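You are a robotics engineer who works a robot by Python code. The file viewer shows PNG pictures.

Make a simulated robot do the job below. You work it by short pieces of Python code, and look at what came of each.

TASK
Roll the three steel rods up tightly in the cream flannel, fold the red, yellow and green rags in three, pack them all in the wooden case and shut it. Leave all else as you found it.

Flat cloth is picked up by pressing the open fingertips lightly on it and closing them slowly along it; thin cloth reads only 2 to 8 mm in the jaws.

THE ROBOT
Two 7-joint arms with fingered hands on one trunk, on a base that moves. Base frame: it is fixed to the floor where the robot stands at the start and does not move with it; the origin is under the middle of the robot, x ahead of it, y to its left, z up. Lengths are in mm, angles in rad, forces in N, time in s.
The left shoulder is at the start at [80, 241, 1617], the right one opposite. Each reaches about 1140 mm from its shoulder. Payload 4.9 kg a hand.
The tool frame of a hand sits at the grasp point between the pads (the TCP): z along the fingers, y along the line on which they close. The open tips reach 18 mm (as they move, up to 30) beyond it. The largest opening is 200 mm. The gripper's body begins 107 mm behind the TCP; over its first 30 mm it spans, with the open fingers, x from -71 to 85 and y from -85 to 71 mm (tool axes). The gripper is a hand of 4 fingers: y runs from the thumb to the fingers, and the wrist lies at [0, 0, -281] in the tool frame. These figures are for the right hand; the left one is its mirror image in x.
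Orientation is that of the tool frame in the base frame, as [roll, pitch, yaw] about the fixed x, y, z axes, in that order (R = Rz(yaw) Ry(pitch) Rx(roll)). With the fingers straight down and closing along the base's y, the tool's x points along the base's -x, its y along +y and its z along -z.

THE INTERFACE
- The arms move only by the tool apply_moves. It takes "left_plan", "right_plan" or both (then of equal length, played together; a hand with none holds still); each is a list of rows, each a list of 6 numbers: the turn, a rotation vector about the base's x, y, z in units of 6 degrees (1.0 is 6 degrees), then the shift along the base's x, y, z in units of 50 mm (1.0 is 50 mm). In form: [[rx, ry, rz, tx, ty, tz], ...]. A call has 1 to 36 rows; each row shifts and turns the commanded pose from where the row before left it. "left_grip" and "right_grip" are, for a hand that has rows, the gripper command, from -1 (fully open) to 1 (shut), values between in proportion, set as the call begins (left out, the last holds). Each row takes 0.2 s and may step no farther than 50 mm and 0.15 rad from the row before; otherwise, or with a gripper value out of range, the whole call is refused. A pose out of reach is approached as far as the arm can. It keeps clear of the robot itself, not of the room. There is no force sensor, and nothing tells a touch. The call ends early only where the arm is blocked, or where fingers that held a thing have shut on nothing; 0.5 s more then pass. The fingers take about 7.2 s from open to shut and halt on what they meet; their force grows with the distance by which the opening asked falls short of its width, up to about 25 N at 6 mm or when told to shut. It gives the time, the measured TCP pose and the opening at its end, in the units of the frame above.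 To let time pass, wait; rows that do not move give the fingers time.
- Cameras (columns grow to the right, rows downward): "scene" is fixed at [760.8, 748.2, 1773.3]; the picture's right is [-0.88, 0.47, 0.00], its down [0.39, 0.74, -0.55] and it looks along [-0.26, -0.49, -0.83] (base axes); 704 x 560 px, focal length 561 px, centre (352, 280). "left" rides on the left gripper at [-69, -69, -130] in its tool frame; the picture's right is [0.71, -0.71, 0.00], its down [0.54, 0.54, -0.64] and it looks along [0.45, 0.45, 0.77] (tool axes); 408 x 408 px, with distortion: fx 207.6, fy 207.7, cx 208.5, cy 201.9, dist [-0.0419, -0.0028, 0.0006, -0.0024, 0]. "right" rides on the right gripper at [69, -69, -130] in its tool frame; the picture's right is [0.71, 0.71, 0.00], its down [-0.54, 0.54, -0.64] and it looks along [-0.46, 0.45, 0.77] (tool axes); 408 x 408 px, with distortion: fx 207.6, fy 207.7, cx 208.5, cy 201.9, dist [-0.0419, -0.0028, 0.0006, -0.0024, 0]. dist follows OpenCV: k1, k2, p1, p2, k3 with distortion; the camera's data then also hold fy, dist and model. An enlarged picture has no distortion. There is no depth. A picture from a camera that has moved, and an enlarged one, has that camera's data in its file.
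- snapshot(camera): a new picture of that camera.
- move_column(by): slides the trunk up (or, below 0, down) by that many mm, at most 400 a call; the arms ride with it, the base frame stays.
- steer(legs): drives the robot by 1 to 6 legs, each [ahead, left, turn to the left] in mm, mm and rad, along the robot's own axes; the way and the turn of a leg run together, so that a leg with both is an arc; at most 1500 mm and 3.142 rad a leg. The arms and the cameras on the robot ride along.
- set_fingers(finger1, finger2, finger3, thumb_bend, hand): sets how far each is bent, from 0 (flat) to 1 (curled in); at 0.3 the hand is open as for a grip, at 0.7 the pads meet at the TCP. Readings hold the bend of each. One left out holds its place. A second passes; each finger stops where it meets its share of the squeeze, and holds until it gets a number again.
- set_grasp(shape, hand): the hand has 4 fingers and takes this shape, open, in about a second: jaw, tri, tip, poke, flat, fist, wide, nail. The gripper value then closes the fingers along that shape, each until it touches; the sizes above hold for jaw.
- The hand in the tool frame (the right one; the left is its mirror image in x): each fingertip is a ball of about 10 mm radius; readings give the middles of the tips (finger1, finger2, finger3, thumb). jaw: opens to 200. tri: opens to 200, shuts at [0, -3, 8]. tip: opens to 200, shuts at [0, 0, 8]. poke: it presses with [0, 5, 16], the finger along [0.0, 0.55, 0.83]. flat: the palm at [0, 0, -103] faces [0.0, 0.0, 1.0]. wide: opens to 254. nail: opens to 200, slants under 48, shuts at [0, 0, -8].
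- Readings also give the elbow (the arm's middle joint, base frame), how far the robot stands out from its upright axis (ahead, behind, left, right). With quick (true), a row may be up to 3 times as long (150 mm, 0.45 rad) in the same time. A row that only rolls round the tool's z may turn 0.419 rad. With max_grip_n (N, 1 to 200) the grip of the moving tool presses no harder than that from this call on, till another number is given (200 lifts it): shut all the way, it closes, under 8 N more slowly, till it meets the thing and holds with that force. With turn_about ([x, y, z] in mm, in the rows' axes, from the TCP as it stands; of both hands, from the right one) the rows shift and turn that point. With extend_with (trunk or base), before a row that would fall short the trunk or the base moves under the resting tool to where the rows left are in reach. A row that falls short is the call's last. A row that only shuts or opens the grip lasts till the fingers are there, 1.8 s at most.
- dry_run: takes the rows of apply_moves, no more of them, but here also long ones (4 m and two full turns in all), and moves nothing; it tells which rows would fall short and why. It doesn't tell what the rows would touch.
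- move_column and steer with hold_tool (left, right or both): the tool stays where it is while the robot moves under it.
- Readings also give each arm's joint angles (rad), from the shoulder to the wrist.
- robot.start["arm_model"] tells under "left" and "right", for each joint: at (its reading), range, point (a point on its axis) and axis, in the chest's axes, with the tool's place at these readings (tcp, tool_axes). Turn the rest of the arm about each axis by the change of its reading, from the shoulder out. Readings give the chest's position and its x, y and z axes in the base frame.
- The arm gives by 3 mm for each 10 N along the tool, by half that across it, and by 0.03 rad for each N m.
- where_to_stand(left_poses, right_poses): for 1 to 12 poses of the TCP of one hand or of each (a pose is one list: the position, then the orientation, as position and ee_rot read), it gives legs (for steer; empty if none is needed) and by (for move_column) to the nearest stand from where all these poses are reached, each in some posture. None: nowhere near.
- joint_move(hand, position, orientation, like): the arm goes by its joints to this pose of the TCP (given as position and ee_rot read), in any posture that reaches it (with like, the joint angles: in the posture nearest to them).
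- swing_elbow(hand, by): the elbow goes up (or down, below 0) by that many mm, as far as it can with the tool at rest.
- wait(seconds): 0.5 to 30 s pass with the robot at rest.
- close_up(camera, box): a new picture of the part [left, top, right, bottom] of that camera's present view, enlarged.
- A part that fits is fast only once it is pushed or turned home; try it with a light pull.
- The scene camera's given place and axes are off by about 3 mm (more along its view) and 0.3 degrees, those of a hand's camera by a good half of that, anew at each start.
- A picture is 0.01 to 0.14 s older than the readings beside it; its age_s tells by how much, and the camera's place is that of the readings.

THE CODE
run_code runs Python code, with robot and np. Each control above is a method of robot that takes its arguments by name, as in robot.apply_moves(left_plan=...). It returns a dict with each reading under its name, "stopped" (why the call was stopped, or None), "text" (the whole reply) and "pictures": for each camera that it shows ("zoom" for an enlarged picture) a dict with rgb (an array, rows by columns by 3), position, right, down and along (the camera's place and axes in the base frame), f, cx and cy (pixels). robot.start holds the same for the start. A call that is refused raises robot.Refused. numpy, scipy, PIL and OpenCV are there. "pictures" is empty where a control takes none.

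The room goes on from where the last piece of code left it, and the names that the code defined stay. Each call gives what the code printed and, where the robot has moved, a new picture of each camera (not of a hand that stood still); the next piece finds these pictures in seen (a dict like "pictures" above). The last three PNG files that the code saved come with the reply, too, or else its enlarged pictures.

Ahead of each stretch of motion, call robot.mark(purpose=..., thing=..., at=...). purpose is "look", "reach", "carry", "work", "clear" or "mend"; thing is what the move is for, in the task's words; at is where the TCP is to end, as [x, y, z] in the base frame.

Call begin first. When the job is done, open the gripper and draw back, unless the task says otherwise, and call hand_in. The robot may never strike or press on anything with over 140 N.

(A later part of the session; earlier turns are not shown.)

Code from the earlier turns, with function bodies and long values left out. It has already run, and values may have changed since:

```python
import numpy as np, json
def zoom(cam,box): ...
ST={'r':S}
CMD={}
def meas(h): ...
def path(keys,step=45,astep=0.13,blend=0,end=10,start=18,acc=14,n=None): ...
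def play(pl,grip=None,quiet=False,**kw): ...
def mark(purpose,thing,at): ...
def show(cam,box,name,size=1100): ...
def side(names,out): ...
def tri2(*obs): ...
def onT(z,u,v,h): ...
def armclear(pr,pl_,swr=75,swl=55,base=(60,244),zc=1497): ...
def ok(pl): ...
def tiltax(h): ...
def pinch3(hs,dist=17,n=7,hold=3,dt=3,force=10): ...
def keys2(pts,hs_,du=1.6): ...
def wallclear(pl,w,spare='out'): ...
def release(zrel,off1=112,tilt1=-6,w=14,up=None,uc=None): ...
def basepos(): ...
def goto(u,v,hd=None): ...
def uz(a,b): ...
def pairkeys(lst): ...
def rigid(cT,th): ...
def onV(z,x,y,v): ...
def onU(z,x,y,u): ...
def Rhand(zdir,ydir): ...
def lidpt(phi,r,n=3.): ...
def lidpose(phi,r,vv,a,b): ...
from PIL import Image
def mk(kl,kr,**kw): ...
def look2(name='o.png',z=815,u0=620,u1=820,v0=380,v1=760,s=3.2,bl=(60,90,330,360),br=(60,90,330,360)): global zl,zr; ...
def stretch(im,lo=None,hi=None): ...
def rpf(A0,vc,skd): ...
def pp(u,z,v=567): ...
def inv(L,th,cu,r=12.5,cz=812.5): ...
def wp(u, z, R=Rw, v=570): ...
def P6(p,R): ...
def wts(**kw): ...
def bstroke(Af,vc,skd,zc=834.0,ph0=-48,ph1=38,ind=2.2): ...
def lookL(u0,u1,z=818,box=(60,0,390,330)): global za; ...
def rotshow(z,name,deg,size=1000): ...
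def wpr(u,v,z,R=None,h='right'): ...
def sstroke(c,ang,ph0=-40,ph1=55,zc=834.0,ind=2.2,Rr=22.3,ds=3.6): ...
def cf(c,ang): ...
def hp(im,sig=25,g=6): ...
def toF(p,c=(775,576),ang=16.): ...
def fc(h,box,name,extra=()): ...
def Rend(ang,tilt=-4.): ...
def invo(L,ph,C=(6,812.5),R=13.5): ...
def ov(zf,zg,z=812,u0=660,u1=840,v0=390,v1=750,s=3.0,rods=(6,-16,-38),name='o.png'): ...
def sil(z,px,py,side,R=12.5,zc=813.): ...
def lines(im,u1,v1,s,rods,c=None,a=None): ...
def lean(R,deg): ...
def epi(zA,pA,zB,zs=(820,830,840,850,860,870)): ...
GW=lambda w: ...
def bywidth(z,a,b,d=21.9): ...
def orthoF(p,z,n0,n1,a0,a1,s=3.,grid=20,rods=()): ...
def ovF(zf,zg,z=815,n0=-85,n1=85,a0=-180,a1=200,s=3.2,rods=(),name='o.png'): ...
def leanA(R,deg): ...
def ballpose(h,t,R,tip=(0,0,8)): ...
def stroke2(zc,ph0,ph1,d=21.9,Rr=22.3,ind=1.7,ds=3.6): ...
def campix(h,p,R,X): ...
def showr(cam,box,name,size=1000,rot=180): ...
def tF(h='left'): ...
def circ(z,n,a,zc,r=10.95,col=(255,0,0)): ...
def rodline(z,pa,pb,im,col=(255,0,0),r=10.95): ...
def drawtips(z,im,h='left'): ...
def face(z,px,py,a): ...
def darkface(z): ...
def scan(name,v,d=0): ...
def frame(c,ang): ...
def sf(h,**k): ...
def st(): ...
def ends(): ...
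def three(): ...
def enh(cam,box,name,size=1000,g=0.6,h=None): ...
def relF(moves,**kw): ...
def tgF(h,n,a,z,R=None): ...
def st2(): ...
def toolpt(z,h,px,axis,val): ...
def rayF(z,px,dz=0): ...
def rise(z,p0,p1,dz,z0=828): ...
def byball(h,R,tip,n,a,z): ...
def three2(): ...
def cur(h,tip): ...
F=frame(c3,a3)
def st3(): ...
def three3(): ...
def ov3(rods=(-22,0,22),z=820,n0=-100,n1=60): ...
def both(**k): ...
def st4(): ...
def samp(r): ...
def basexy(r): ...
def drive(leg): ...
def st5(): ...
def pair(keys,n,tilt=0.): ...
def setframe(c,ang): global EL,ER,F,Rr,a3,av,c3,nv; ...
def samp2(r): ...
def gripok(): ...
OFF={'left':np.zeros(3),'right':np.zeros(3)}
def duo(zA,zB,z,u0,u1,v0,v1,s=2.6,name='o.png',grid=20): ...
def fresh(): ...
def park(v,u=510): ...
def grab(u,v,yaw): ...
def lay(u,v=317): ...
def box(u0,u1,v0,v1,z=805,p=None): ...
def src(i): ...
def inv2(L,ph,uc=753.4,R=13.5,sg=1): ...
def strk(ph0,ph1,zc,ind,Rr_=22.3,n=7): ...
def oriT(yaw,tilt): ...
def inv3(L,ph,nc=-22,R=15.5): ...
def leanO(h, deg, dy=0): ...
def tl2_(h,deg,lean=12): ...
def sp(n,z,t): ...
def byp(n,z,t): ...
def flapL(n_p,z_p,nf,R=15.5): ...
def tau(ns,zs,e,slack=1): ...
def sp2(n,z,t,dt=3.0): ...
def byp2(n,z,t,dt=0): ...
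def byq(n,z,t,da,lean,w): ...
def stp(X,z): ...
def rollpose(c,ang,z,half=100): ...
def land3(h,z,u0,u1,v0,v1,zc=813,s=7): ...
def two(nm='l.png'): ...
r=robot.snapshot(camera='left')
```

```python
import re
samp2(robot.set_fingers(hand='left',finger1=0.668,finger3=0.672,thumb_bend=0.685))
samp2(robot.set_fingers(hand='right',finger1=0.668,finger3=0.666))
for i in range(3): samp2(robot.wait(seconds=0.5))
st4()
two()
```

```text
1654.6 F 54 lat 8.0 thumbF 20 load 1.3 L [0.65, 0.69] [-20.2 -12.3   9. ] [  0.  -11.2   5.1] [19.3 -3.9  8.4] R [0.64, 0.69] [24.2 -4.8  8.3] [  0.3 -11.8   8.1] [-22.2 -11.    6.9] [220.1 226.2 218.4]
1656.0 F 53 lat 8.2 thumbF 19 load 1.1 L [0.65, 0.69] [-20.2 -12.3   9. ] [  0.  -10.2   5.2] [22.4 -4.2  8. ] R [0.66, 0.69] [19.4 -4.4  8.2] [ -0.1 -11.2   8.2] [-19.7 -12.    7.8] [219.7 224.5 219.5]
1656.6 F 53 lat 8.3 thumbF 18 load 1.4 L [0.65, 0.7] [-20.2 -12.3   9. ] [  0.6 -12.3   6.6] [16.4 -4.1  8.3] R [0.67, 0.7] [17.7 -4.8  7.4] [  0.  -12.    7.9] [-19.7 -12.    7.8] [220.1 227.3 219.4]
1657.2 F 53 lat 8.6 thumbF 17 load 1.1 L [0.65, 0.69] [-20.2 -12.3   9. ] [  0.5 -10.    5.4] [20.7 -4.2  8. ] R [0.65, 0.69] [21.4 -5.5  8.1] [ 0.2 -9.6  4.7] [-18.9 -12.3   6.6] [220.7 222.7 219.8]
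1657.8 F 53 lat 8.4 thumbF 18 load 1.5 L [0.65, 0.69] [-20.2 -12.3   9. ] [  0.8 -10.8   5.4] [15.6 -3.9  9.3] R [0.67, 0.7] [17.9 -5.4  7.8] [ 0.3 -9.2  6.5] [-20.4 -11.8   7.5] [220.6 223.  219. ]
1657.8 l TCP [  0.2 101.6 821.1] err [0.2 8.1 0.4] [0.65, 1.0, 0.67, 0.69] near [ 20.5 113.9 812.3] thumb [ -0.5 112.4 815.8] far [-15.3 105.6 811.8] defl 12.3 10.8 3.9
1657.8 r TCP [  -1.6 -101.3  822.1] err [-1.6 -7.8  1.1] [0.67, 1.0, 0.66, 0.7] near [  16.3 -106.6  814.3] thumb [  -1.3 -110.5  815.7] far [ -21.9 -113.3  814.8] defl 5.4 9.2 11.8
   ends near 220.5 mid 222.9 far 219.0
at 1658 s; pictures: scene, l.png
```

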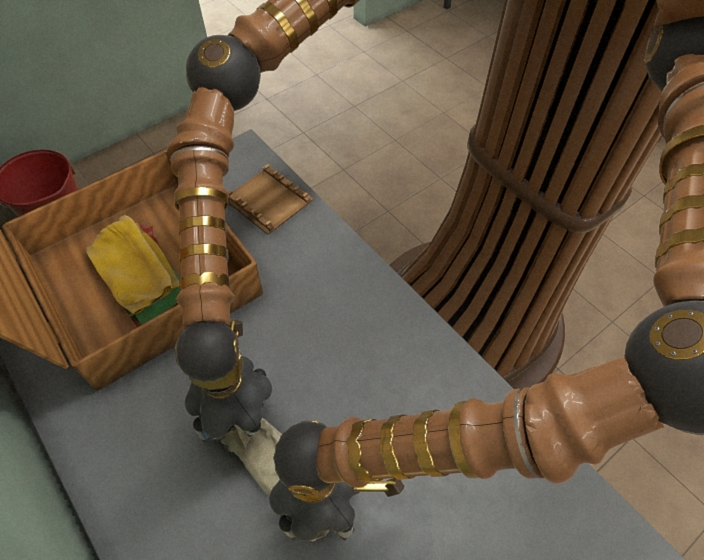

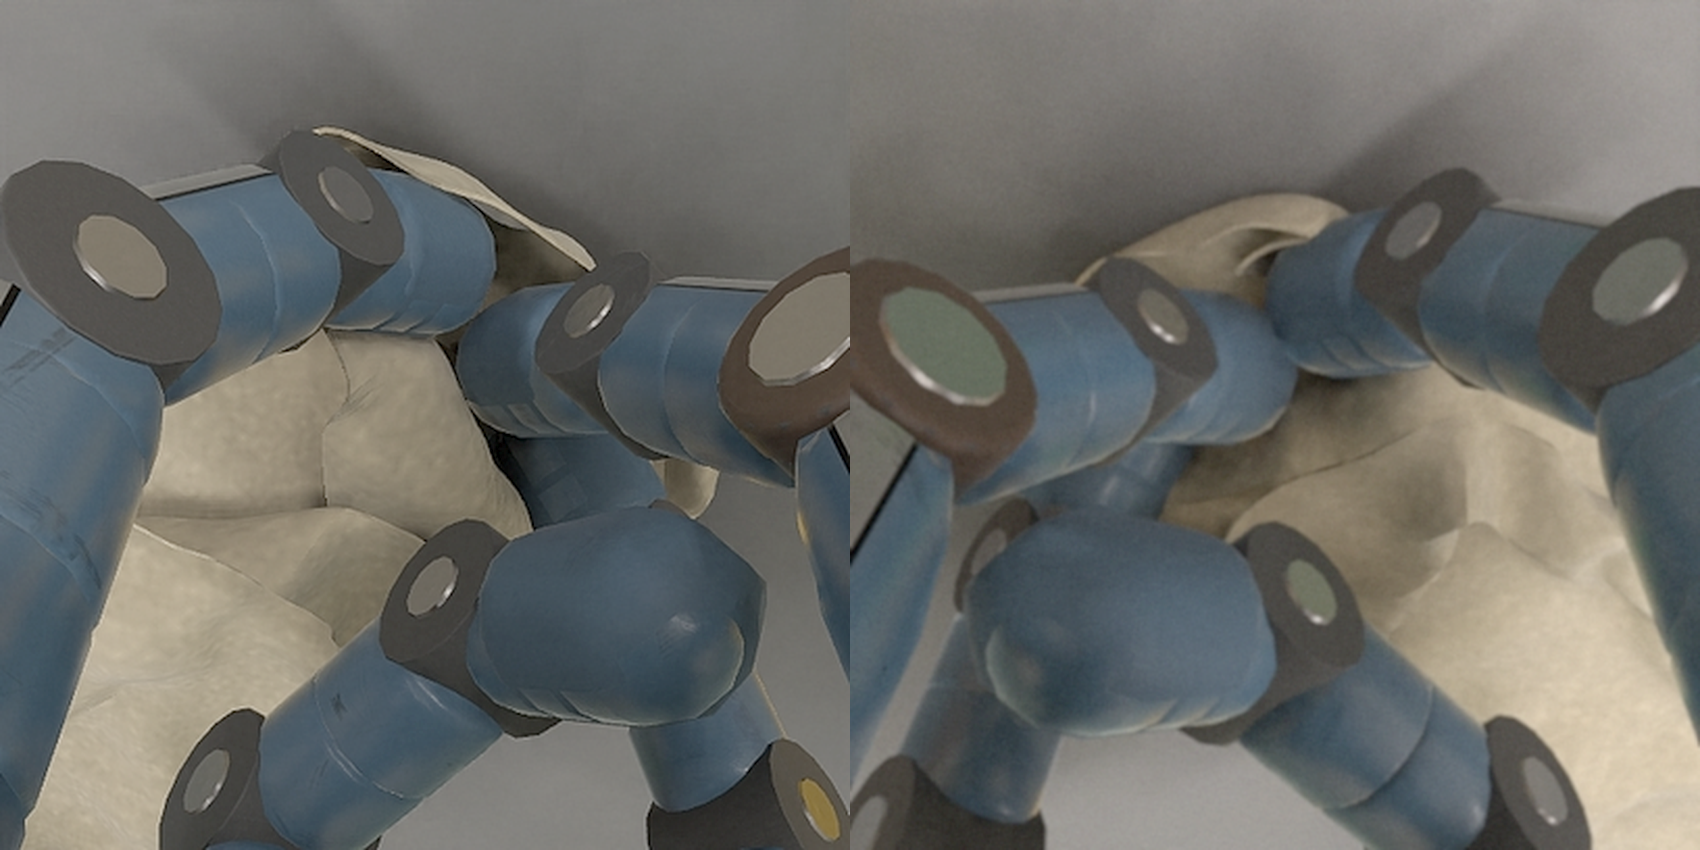

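```python
r=robot.apply_moves(left_plan=[[0]*6],right_plan=[[0]*6],max_grip_n=14); samp2(r); print(r['stopped'])
samp2(robot.set_fingers(hand='left',finger1=0.66,finger3=0.66))
samp2(robot.set_fingers(hand='right',finger1=0.658,finger3=0.658))
for i in range(3): samp2(robot.wait(seconds=0.5))
st4()
print(ST['r']['left_ee_rot'],ST['r']['right_ee_rot'])
two()
```

```text
1660.0 F 41 lat 10.4 thumbF -3 load 0.6 L [0.66, 0.7] [-19.5 -14.3   8.4] [  0.2 -10.4   4.5] [19.9 -6.2  7.6] R [0.65, 0.7] [21.1 -6.8  7.7] [ 0.1 -8.7  4.8] [-18.8 -14.4   7.9] [220.4 218.6 220.3]
None
1661.4 F 38 lat 10.8 thumbF -8 load 1.1 L [0.66, 0.7] [-20.5 -14.1   7.3] [  0.6 -12.8   6.2] [18.2 -6.9  8.2] R [0.67, 0.7] [18.5 -8.1  7.4] [ 0.2 -8.   4.1] [-19.7 -14.    7.2] [220.5 219.2 219.5]
1662.8 F 34 lat 10.9 thumbF -11 load 1.0 L [0.66, 0.7] [-21.  -14.1   6.7] [  0.4 -12.3   7.8] [17.6 -7.   8.1] R [0.67, 0.7] [17.8 -8.7  7.5] [-0.4 -8.7  4.2] [-22.7 -13.8   7. ] [220.2 218.5 218.5]
1663.4 F 34 lat 11.7 thumbF -16 load 0.3 L [0.66, 0.68] [-21.  -14.1   6.7] [ -0.3 -14.4   7.2] [20.8 -8.1  7.7] R [0.65, 0.69] [22.1 -9.8  7.4] [-0.2 -6.9  3.9] [-22.4 -14.8   7.4] [220.9 218.5 220.3]
1664.0 F 36 lat 11.3 thumbF -11 load 1.0 L [0.66, 0.7] [-20.3 -14.1   7.5] [  0.1 -11.8   7.6] [16.7 -7.8  8.8] R [0.67, 0.7] [18.  -9.1  7.6] [ 0.1 -7.6  5.4] [-22.1 -14.4   7.1] [221.1 217.4 220.5]
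1664.6 F 34 lat 11.2 thumbF -13 load 0.3 L [0.66, 0.69] [-20.3 -14.1   7.5] [ -0.4 -17.5   9. ] [21.3 -7.4  8. ] R [0.65, 0.71] [22.4 -9.2  8.1] [ 0.2 -7.   2.9] [-21.2 -14.    6.7] [220.3 221.8 218.7]
1664.6 l TCP [  0.5  98.5 820.7] err [0.5 5.  0. ] [0.66, 1.0, 0.66, 0.69] near [ 20.8 112.7 813.4] thumb [  0.9 116.1 811.9] far [-20.8 106.  812.7] defl 14.1 17.5 7.4
1664.6 r TCP [ -1.3 -98.5 821.3] err [-1.3 -5.   0.3] [0.65, 1.0, 0.66, 0.71] near [  21.2 -107.6  813.2] thumb [  -1.1 -105.6  818.4] far [ -22.4 -112.8  814.7] defl 9.2 7.0 14.0
   ends near 220.3 mid 221.8 far 218.8
[-3.133, 0.002, 0.295] [-3.135, 0.002, -2.854]
at 1665 s; pictures: scene, l.png
```

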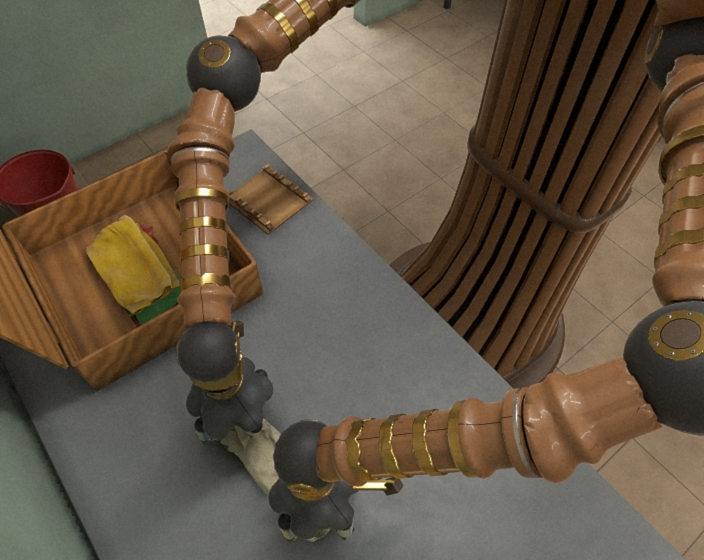

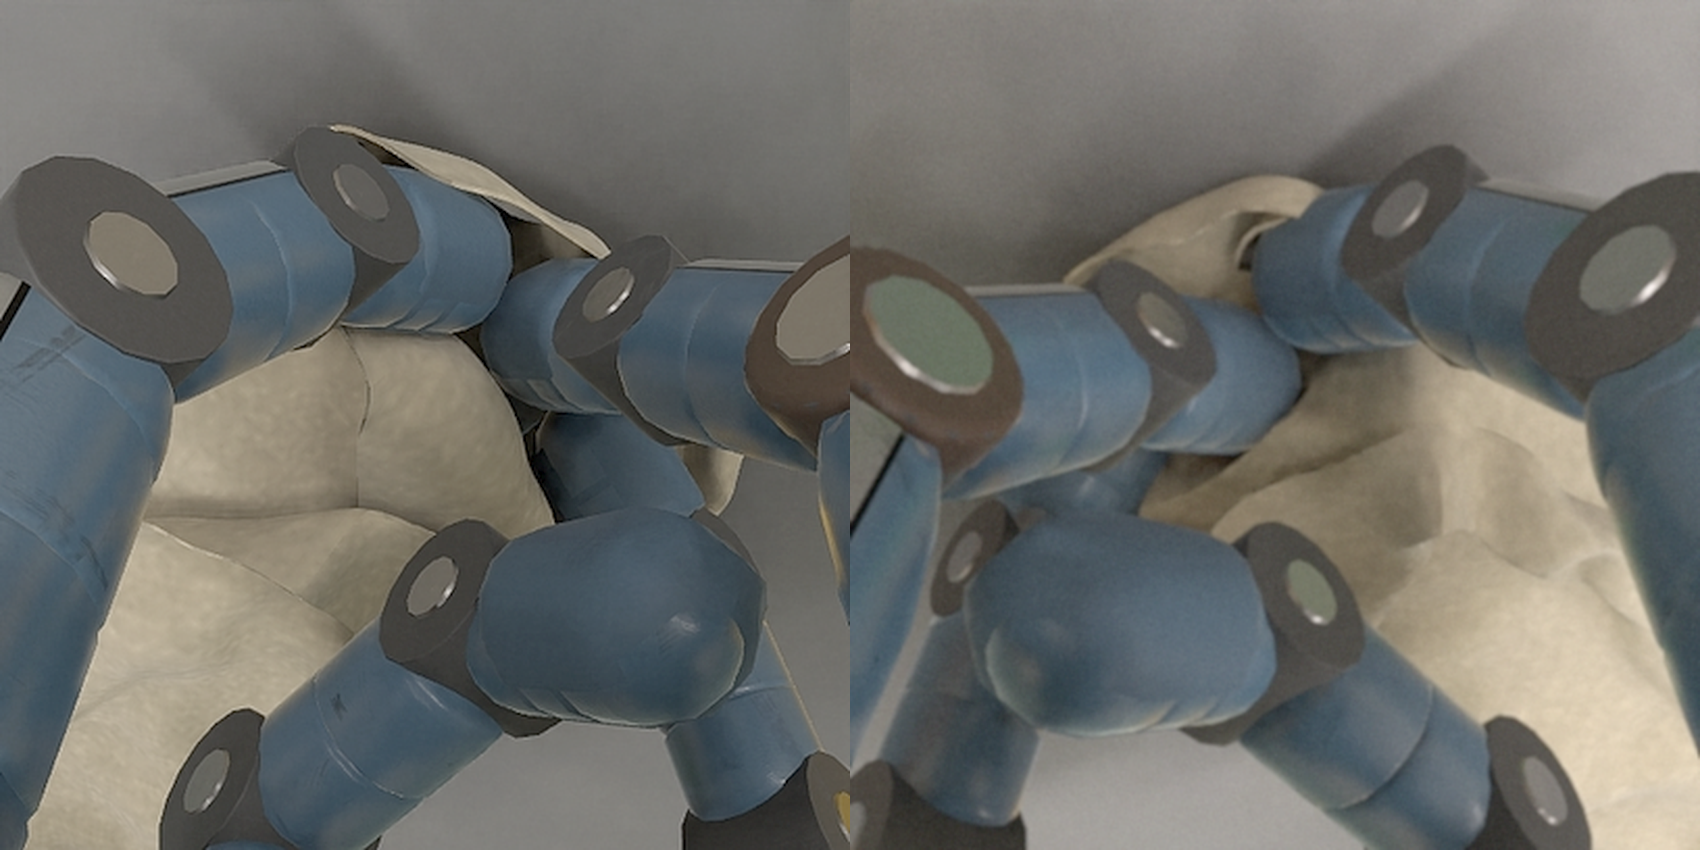

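```python
mark('mend','flannel roll with the three steel rods',F(0,118,822))
r=play(relF({'left':[(0,24,1.5)],'right':[(0,-24,1.5)]},n=4),quiet=True,max_grip_n=20); st4()
both(finger1=0.644,finger3=0.644,thumb_bend=0.68); st4()
two()
zl=zoom('left',[110,110,270,270]); zr=zoom('right',[138,110,298,270])
Image.fromarray(np.hstack([land3('left',zl,750,880,380,490),land3('right',zr,765,895,160,270)])).save('o.png')
show('scene',[190,370,330,510],'s.png',950)
```

```text
1666.4 l TCP [  0.3 117.2 822.2] err [ 0.3 -0.3  0. ] [0.66, 1.0, 0.65, 0.68] near [ 20.3 117.2 814.4] thumb [  0.6 132.2 813.9] far [-21.  115.9 814.8] defl -0.1 14.9 -1.3
1666.4 r TCP [   0.3 -117.8  822.1] err [ 0.3 -0.3 -0.4] [0.65, 1.0, 0.65, 0.7] near [  22.1 -118.2  814.1] thumb [   0.7 -122.8  821.9] far [ -22.1 -117.9  814.3] defl 0.4 5.0 -0.0
   ends near 235.4 mid 255.1 far 233.8
1668.6 l TCP [  0.3 117.2 822.1] err [ 0.3 -0.3 -0.1] [0.64, 1.0, 0.64, 0.68] near [ 24.  117.  814.1] thumb [  0.6 132.2 813.8] far [-24.9 117.2 814.7] defl -0.3 14.9 -0.0
1668.6 r TCP [   0.2 -117.7  822.2] err [ 0.2 -0.2 -0.3] [0.64, 1.0, 0.64, 0.68] near [  24.9 -117.8  814.4] thumb [   0.3 -130.8  814.2] far [ -24.6 -117.4  814.9] defl 0.1 13.1 -0.4
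   ends near 234.8 mid 263.0 far 234.6
at 1669 s; pictures: scene, right, left, l.png, o.png, s.png
```

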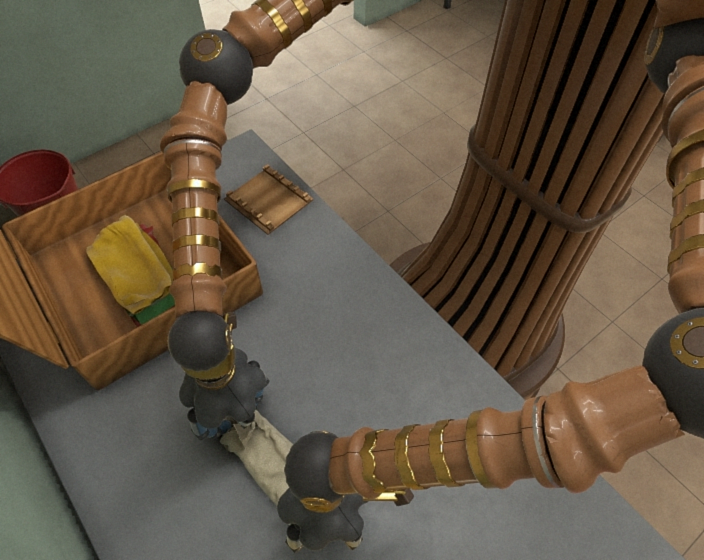

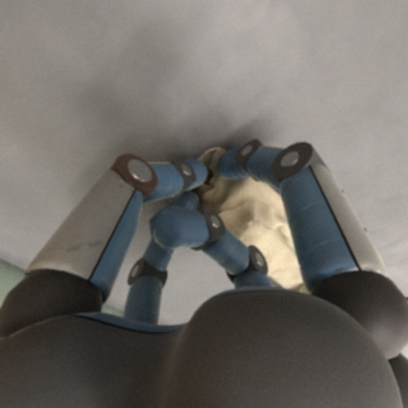

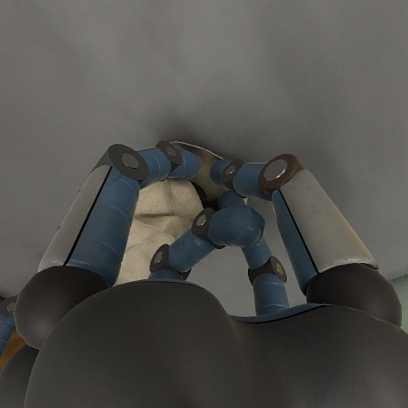

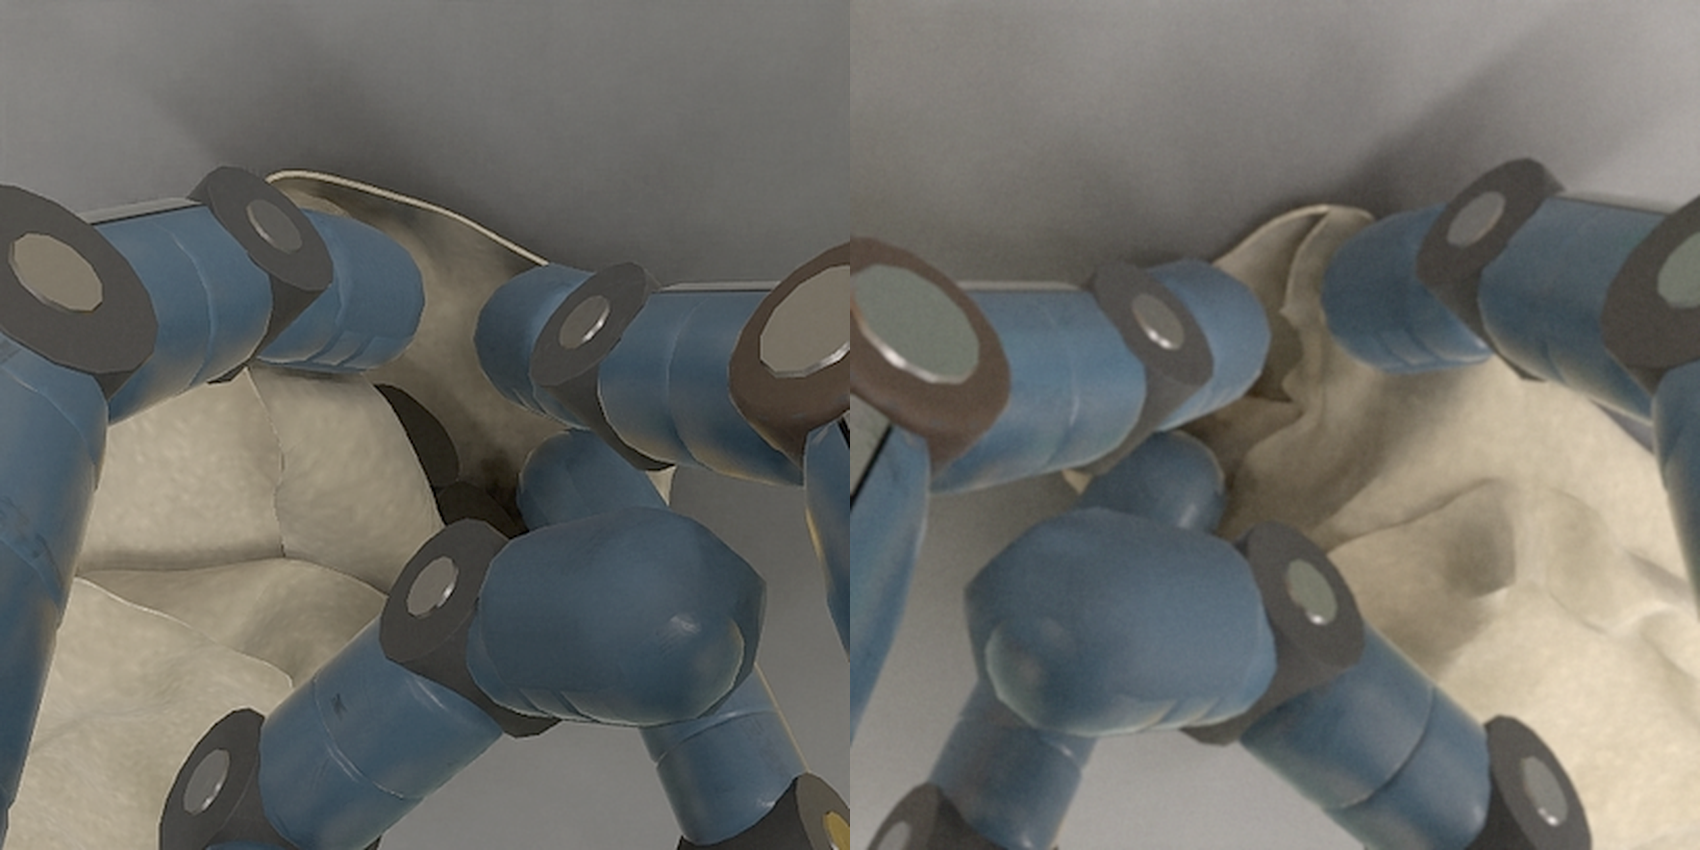

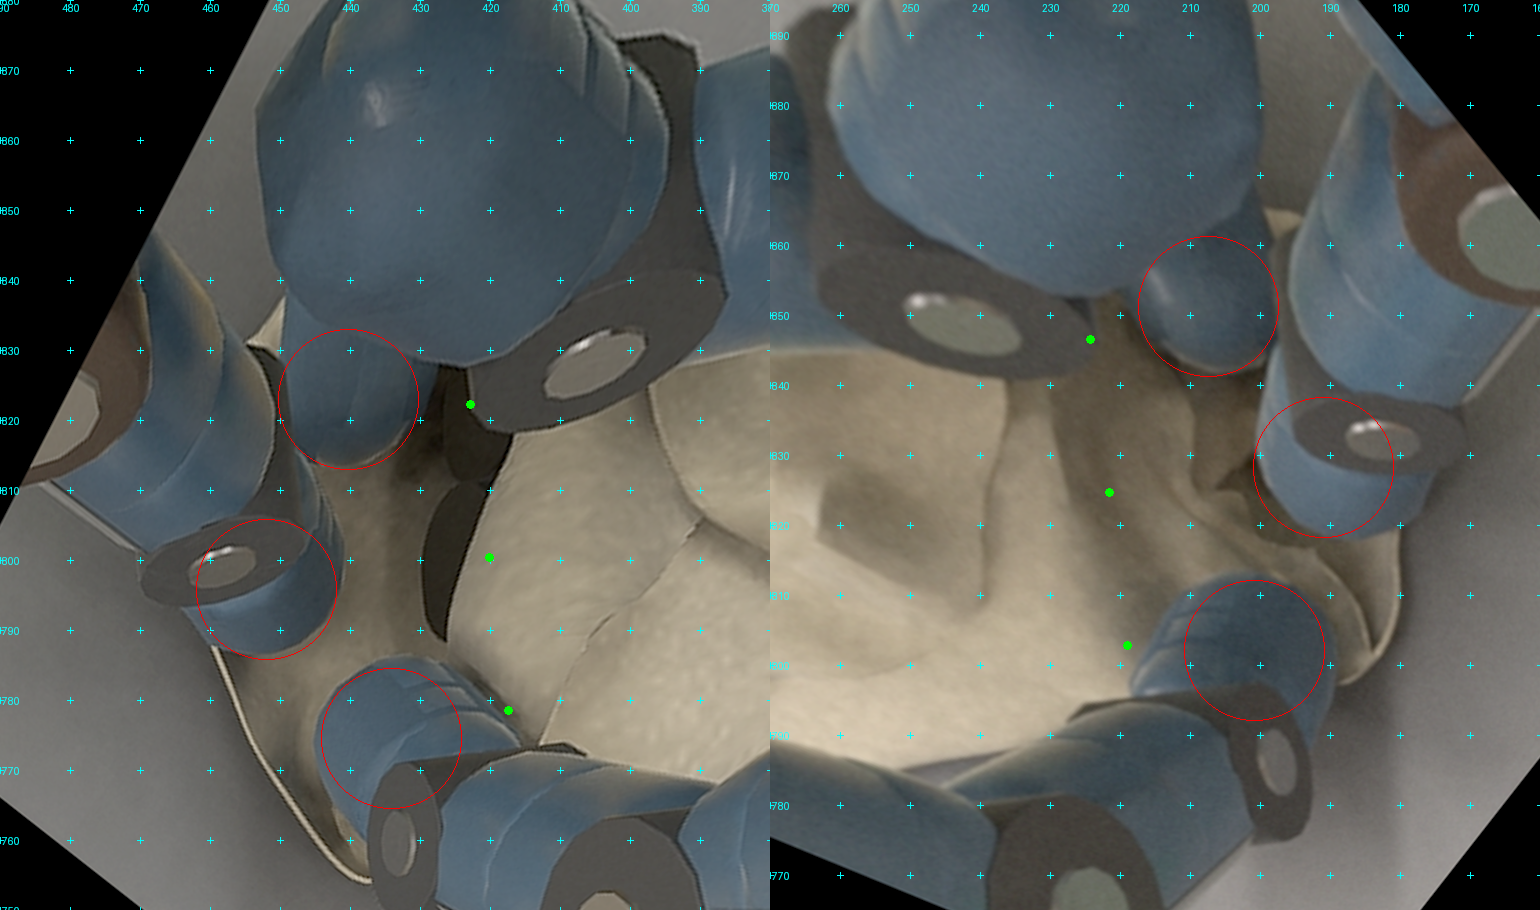

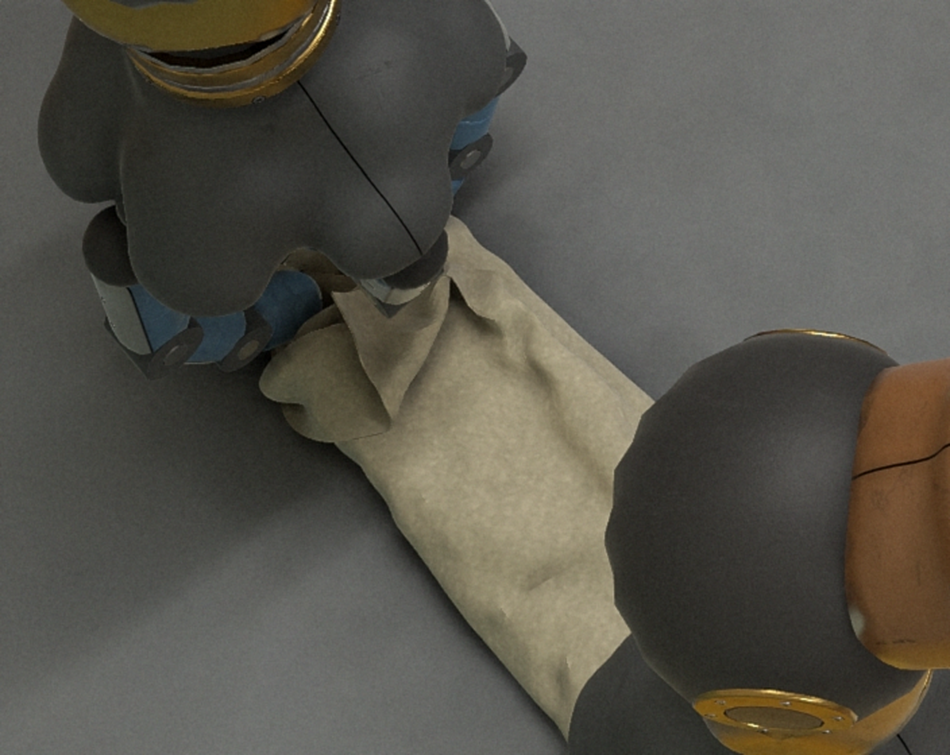

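```python
for h in ('left','right'): OFF[h]=meas(h)[0]-CMD[h][0]
mark('reach','flannel roll with the three steel rods',F(0,100,821))
pl=path({'left':[tgF('left',0,110,821.2),tgF('left',0,95,821.0)],'right':[tgF('right',0,-110,821.8),tgF('right',0,-95,821.4)]},n=6)
play(pl,quiet=True,max_grip_n=20); samp2(ST['r'])
samp2(robot.set_fingers(hand='left',finger1=0.678,finger3=0.678))
samp2(robot.set_fingers(hand='right',finger1=0.678,finger3=0.678))
for i in range(2): samp2(robot.wait(seconds=0.5))
st4(); two()
```

```text
1670.3 F 48 lat 7.2 thumbF 18 load 1.1 L [0.64, 0.68] [-24.4  -9.4   7.8] [ -0.4 -14.9   8.3] [26.  -5.1  8.4] R [0.64, 0.68] [24.5 -6.1  7.7] [  0.  -13.1   8. ] [-25.3  -8.4   7.9] [219.9 232.6 218.4]
1671.1 F 46 lat 7.7 thumbF 14 load 1.1 L [0.66, 0.68] [-19.1  -9.8   7.7] [ -0.4 -14.9   8.3] [26.8 -5.8  7.5] R [0.64, 0.68] [24.5 -6.1  7.7] [  0.  -13.1   8. ] [-24.8  -8.9   7.2] [219.7 232.  219. ]
1672.2 F 45 lat 8.1 thumbF 11 load 1.6 L [0.66, 0.68] [-19.1  -9.8   7.7] [ -0.4 -14.9   8.3] [26.8 -5.8  7.5] R [0.64, 0.68] [22.8 -7.3  9. ] [  0.  -13.1   8. ] [-19.6  -9.5   8. ] [220.4 231.5 219.1]
1672.7 F 44 lat 8.1 thumbF 10 load 1.6 L [0.66, 0.68] [-19.1  -9.8   7.7] [ -0.4 -14.9   8.3] [26.8 -5.8  7.5] R [0.64, 0.68] [22.8 -7.3  9. ] [  0.  -13.1   8. ] [-19.6  -9.5   8. ] [220.4 231.5 219.1]
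1673.2 F 45 lat 8.1 thumbF 11 load 1.6 L [0.66, 0.68] [-19.1  -9.8   7.7] [ -0.4 -14.9   8.3] [26.8 -5.8  7.5] R [0.64, 0.68] [22.8 -7.3  9. ] [  0.  -13.1   8. ] [-19.6  -9.5   8. ] [220.5 231.6 219.1]
1673.2 l TCP [  0.3 101.9 821.2] err [0.3 6.9 0.2] [0.66, 1.0, 0.63, 0.68] near [ 19.5 111.7 813.6] thumb [  0.8 116.9 813.1] far [-26.4 107.9 813.7] defl 9.8 14.9 5.8
1673.2 r TCP [  -1.8 -101.5  822.8] err [-1.8 -6.5  1.4] [0.64, 1.0, 0.66, 0.68] near [  21.1 -108.7  813.8] thumb [  -1.7 -114.7  814.9] far [ -21.3 -111.2  814.9] defl 7.3 13.1 9.5
   ends near 220.4 mid 231.6 far 219.2
at 1673 s; pictures: scene, right, left, l.png
```

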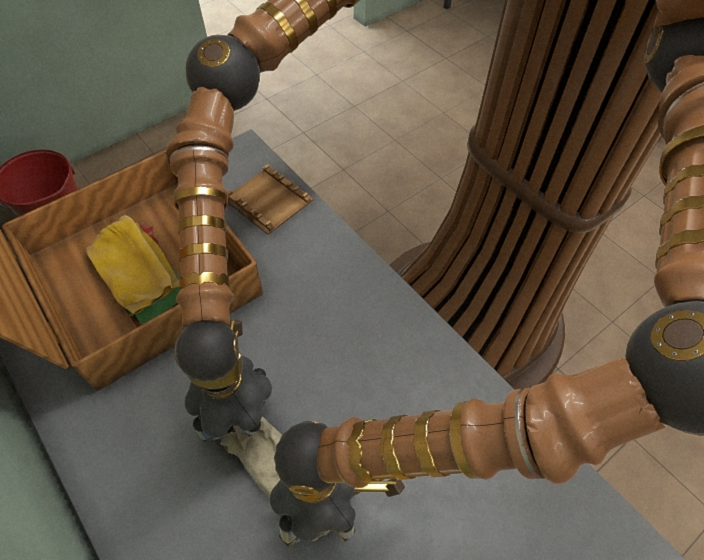

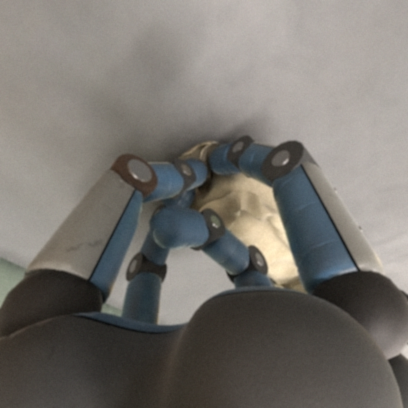

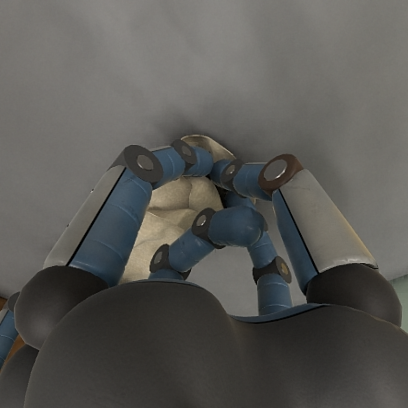

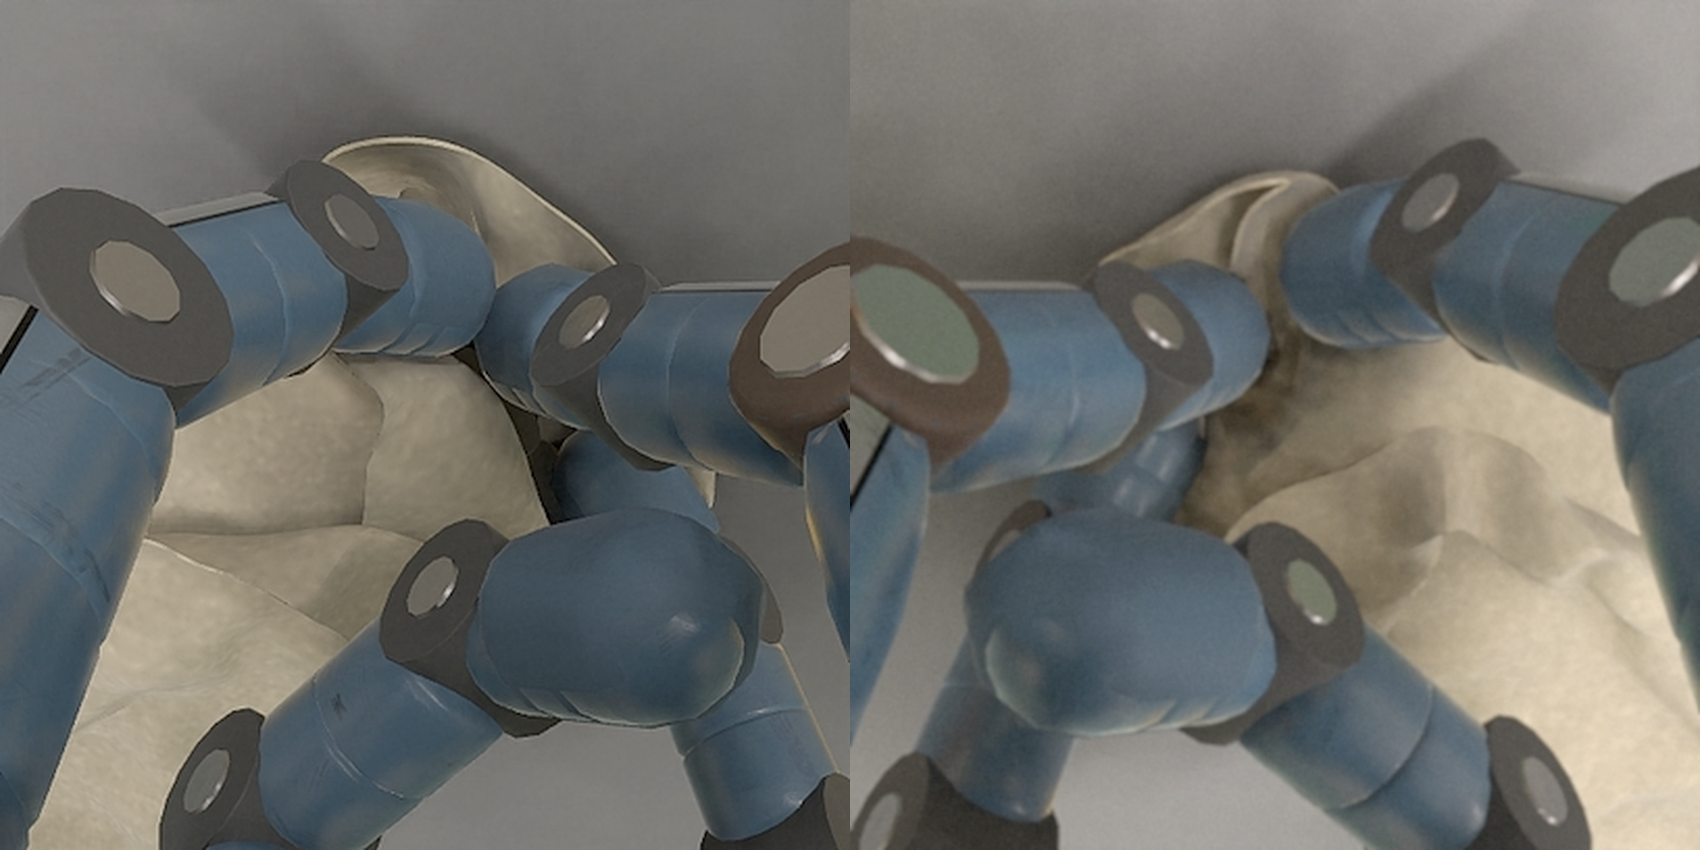

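```python
samp2(robot.set_fingers(hand='left',thumb_bend=0.70))
play(relF({'left':[(0,-2.5,0)],'right':[(0,2.5,0)]},n=1),quiet=True); samp2(ST['r'])
samp2(robot.set_fingers(hand='right',thumb_bend=0.728))
samp2(robot.set_fingers(hand='left',thumb_bend=0.75))
samp2(robot.set_fingers(hand='right',thumb_bend=0.75))
for i in range(2): samp2(robot.wait(seconds=0.5))
st4(); two()
```

```text
1674.1 F 45 lat 8.1 thumbF 11 load 1.6 L [0.66, 0.7] [-19.1  -9.8   7.7] [  0.4 -11.2   9.3] [26.8 -5.8  7.5] R [0.64, 0.68] [22.8 -7.3  9. ] [  0.  -13.1   8. ] [-19.6  -9.5   8. ] [220.6 228.  219.3]
1674.8 F 53 lat 8.9 thumbF 16 load 1.8 L [0.66, 0.7] [-18.4 -10.3   8.1] [  0.4 -11.2   9.3] [26.8 -5.8  7.5] R [0.64, 0.68] [22.7 -8.3  9.3] [ -0.3 -16.    8.5] [-19.3 -11.2   8.2] [219.6 228.4 218.5]
1675.6 F 53 lat 8.9 thumbF 16 load 2.0 L [0.66, 0.7] [-18.7 -10.4   7.9] [  0.4 -11.2   9.3] [26.8 -5.8  7.5] R [0.64, 0.71] [22.7 -8.3  9.3] [ 0.3 -7.6  7.1] [-19.1 -11.3   8.8] [219.6 219.9 218.5]
1676.9 F 68 lat 7.1 thumbF 38 load 1.2 L [0.66, 0.76] [-17.9  -5.5   8.9] [ 0.3 -2.2  2. ] [28.  -2.6  7.5] R [0.64, 0.7] [23.6 -8.9  9.2] [ -0.6 -10.7   8.5] [-19.1 -11.3   8.8] [219.7 218.4 219.7]
1678.3 F 77 lat 5.3 thumbF 55 load 1.4 L [0.66, 0.72] [-17.8  -7.4   8.9] [-0.7 -2.9  5.1] [32.4 -0.5  8.2] R [0.65, 0.78] [19.6 -5.1 10.2] [ 0.4 -3.3  4.5] [-17.9  -8.1   7.8] [220.7 214.6 217.8]
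1678.9 F 77 lat 5.8 thumbF 53 load 2.0 L [0.66, 0.76] [-17.8  -7.4   8.9] [0.6 2.3 1.1] [32.9 -0.3  7.7] R [0.66, 0.73] [17.9 -5.8 10.7] [ 0.  -7.7  7.1] [-17.8  -9.9   7.9] [221.4 213.7 219.2]
1679.5 F 77 lat 5.2 thumbF 55 load 1.9 L [0.66, 0.75] [-17.8  -7.4   8.9] [ 0.4 -1.9  3. ] [34.8  0.7  8.5] R [0.66, 0.76] [17.5 -4.9 11.5] [ 0.  -4.8  5.8] [-18.2  -9.1   8.5] [220.4 214.8 217.5]
1679.5 l TCP [ -0.2 103.9 820.8] err [-0.2 11.4 -0.2] [0.66, 1.0, 0.6, 0.75] near [ 17.7 111.4 812.1] thumb [ -0.6 105.9 817.8] far [-35.  103.6 812.2] defl 7.4 1.9 -0.7
1679.5 r TCP [  -2.9 -104.   823.5] err [ -2.9 -11.5   2.1] [0.66, 1.0, 0.66, 0.76] near [  14.7 -108.9  812.1] thumb [  -2.8 -108.9  817.8] far [ -21.  -113.5  815.1] defl 4.9 4.8 9.1
   ends near 220.3 mid 214.8 far 217.6
at 1680 s; pictures: scene, right, l.png
```

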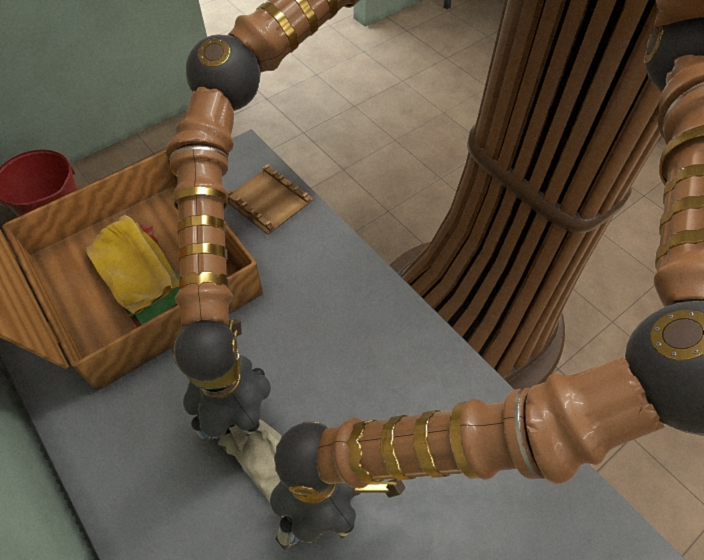

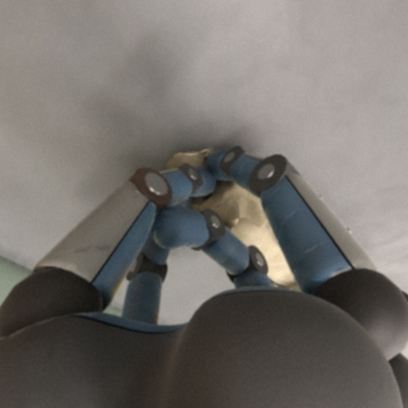

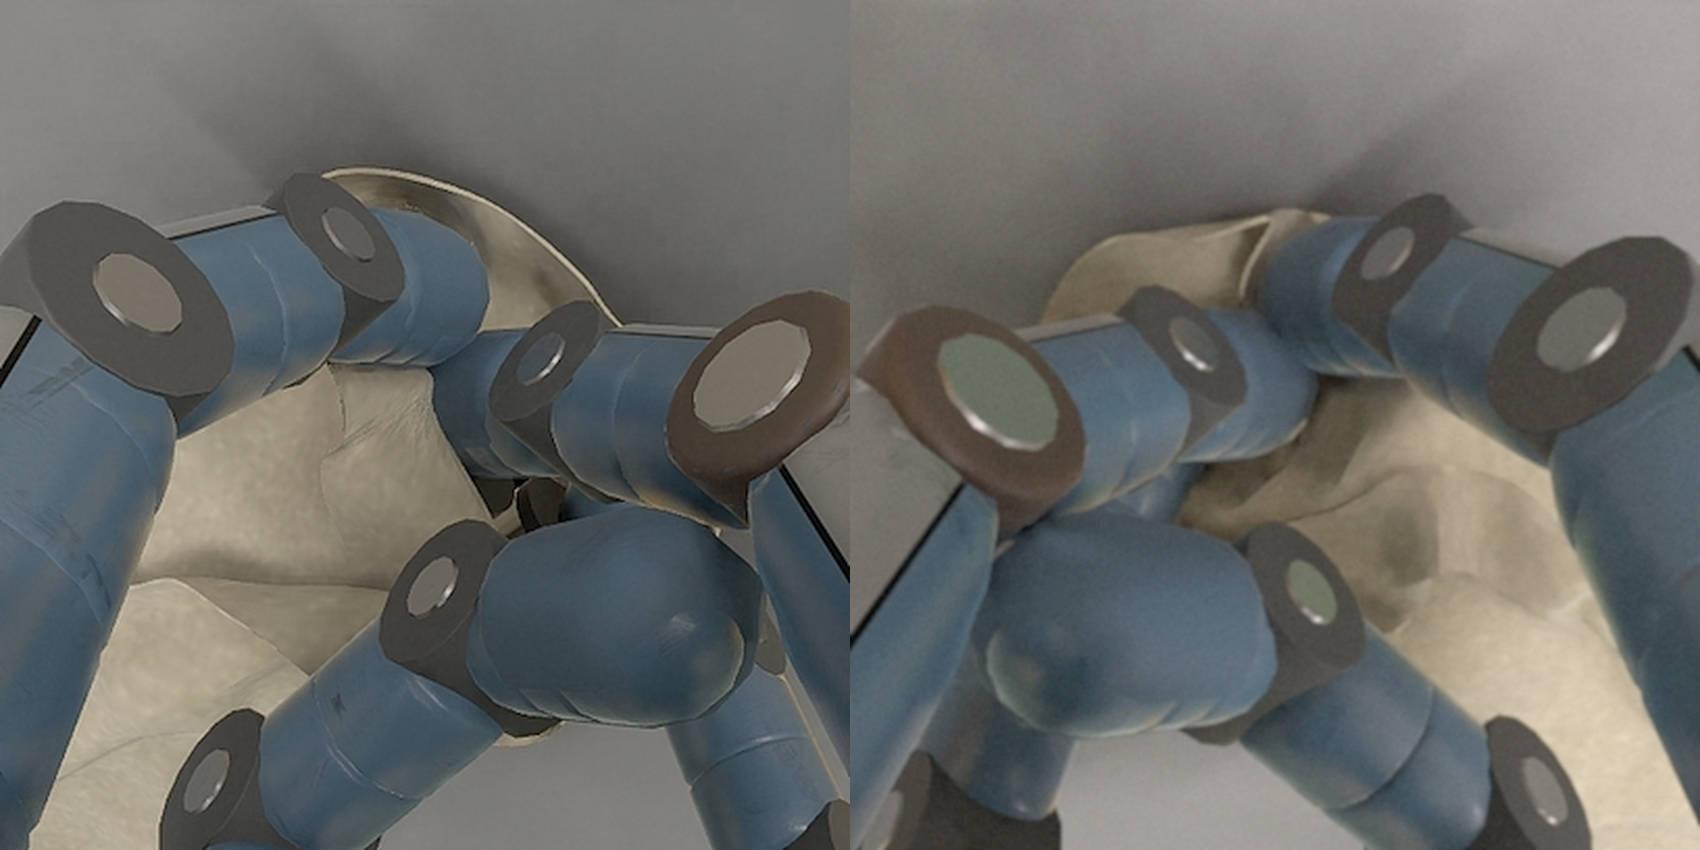

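```python
mark('mend','flannel roll with the three steel rods',F(0,100,821))
samp2(robot.set_fingers(hand='left',thumb_bend=0.69))
samp2(robot.set_fingers(hand='right',thumb_bend=0.68))
samp2(robot.set_fingers(hand='left',finger3=0.678))
for i in range(2): samp2(robot.wait(seconds=0.5))
st4(); two()
print(ST['r']['left_ee_rot'],ST['r']['right_ee_rot'])
```

```text
1681.2 F 50 lat 9.4 thumbF 10 load 3.1 L [0.66, 0.69] [-17.9 -13.6   7.4] [  0.2 -14.1  10. ] [36.1 -7.9  7.8] R [0.67, 0.73] [13.7 -5.5 11.3] [-0.3 -5.7  5.5] [-18.3 -10.5   7.9] [219.2 220.  219.3]
1682.3 F 43 lat 10.2 thumbF 0 load 3.2 L [0.66, 0.69] [-17.9 -13.6   7.4] [  0.2 -14.1  10. ] [35.6 -8.6  8. ] R [0.66, 0.69] [14.2 -7.8 10.3] [ 0.  -9.   3.5] [-17.6 -10.7   6.7] [219.4 221.4 218.2]
1683.5 F 42 lat 9.9 thumbF 1 load 3.6 L [0.66, 0.69] [-17.9 -13.6   7.4] [  0.2 -14.1  10. ] [31.9 -7.6 10.1] R [0.66, 0.69] [14.2 -7.8 10.3] [ 0.7 -8.9  3.5] [-17.6 -10.7   6.7] [219.2 221.  216.8]
1684.1 F 42 lat 9.9 thumbF 0 load 3.8 L [0.66, 0.69] [-17.9 -13.6   7.4] [  0.2 -14.1  10. ] [31.9 -7.6 10.1] R [0.66, 0.69] [14.2 -7.8 10.3] [ 0.3 -8.7  4. ] [-16.5 -10.8   7.9] [219.  220.6 216.7]
1684.6 F 43 lat 10.2 thumbF -0 load 3.5 L [0.66, 0.69] [-17.9 -13.6   7.4] [  0.2 -14.1  10. ] [31.9 -7.6 10.1] R [0.66, 0.69] [14.2 -7.8 10.3] [ 0.3 -8.7  4. ] [-17.2 -11.7   6.8] [219.3 220.8 217.9]
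1684.6 l TCP [ -0.2  99.4 821.9] err [-0.2  6.9  0.9] [0.66, 1.0, 0.61, 0.69] near [ 17.8 113.  814.6] thumb [ -0.3 113.6 812. ] far [-32.  107.1 811.9] defl 13.6 14.1 7.6
1684.6 r TCP [ -2.2 -98.4 824. ] err [-2.2 -5.9  2.6] [0.66, 1.0, 0.67, 0.69] near [  12.1 -106.2  813.8] thumb [  -1.8 -107.1  820.1] far [ -19.3 -110.3  817.4] defl 7.8 8.7 11.7
   ends near 219.3 mid 220.9 far 217.8
[-3.131, 0.0, 0.297] [-3.131, 0.002, -2.854]
at 1685 s; pictures: scene, right, left, l.png
```

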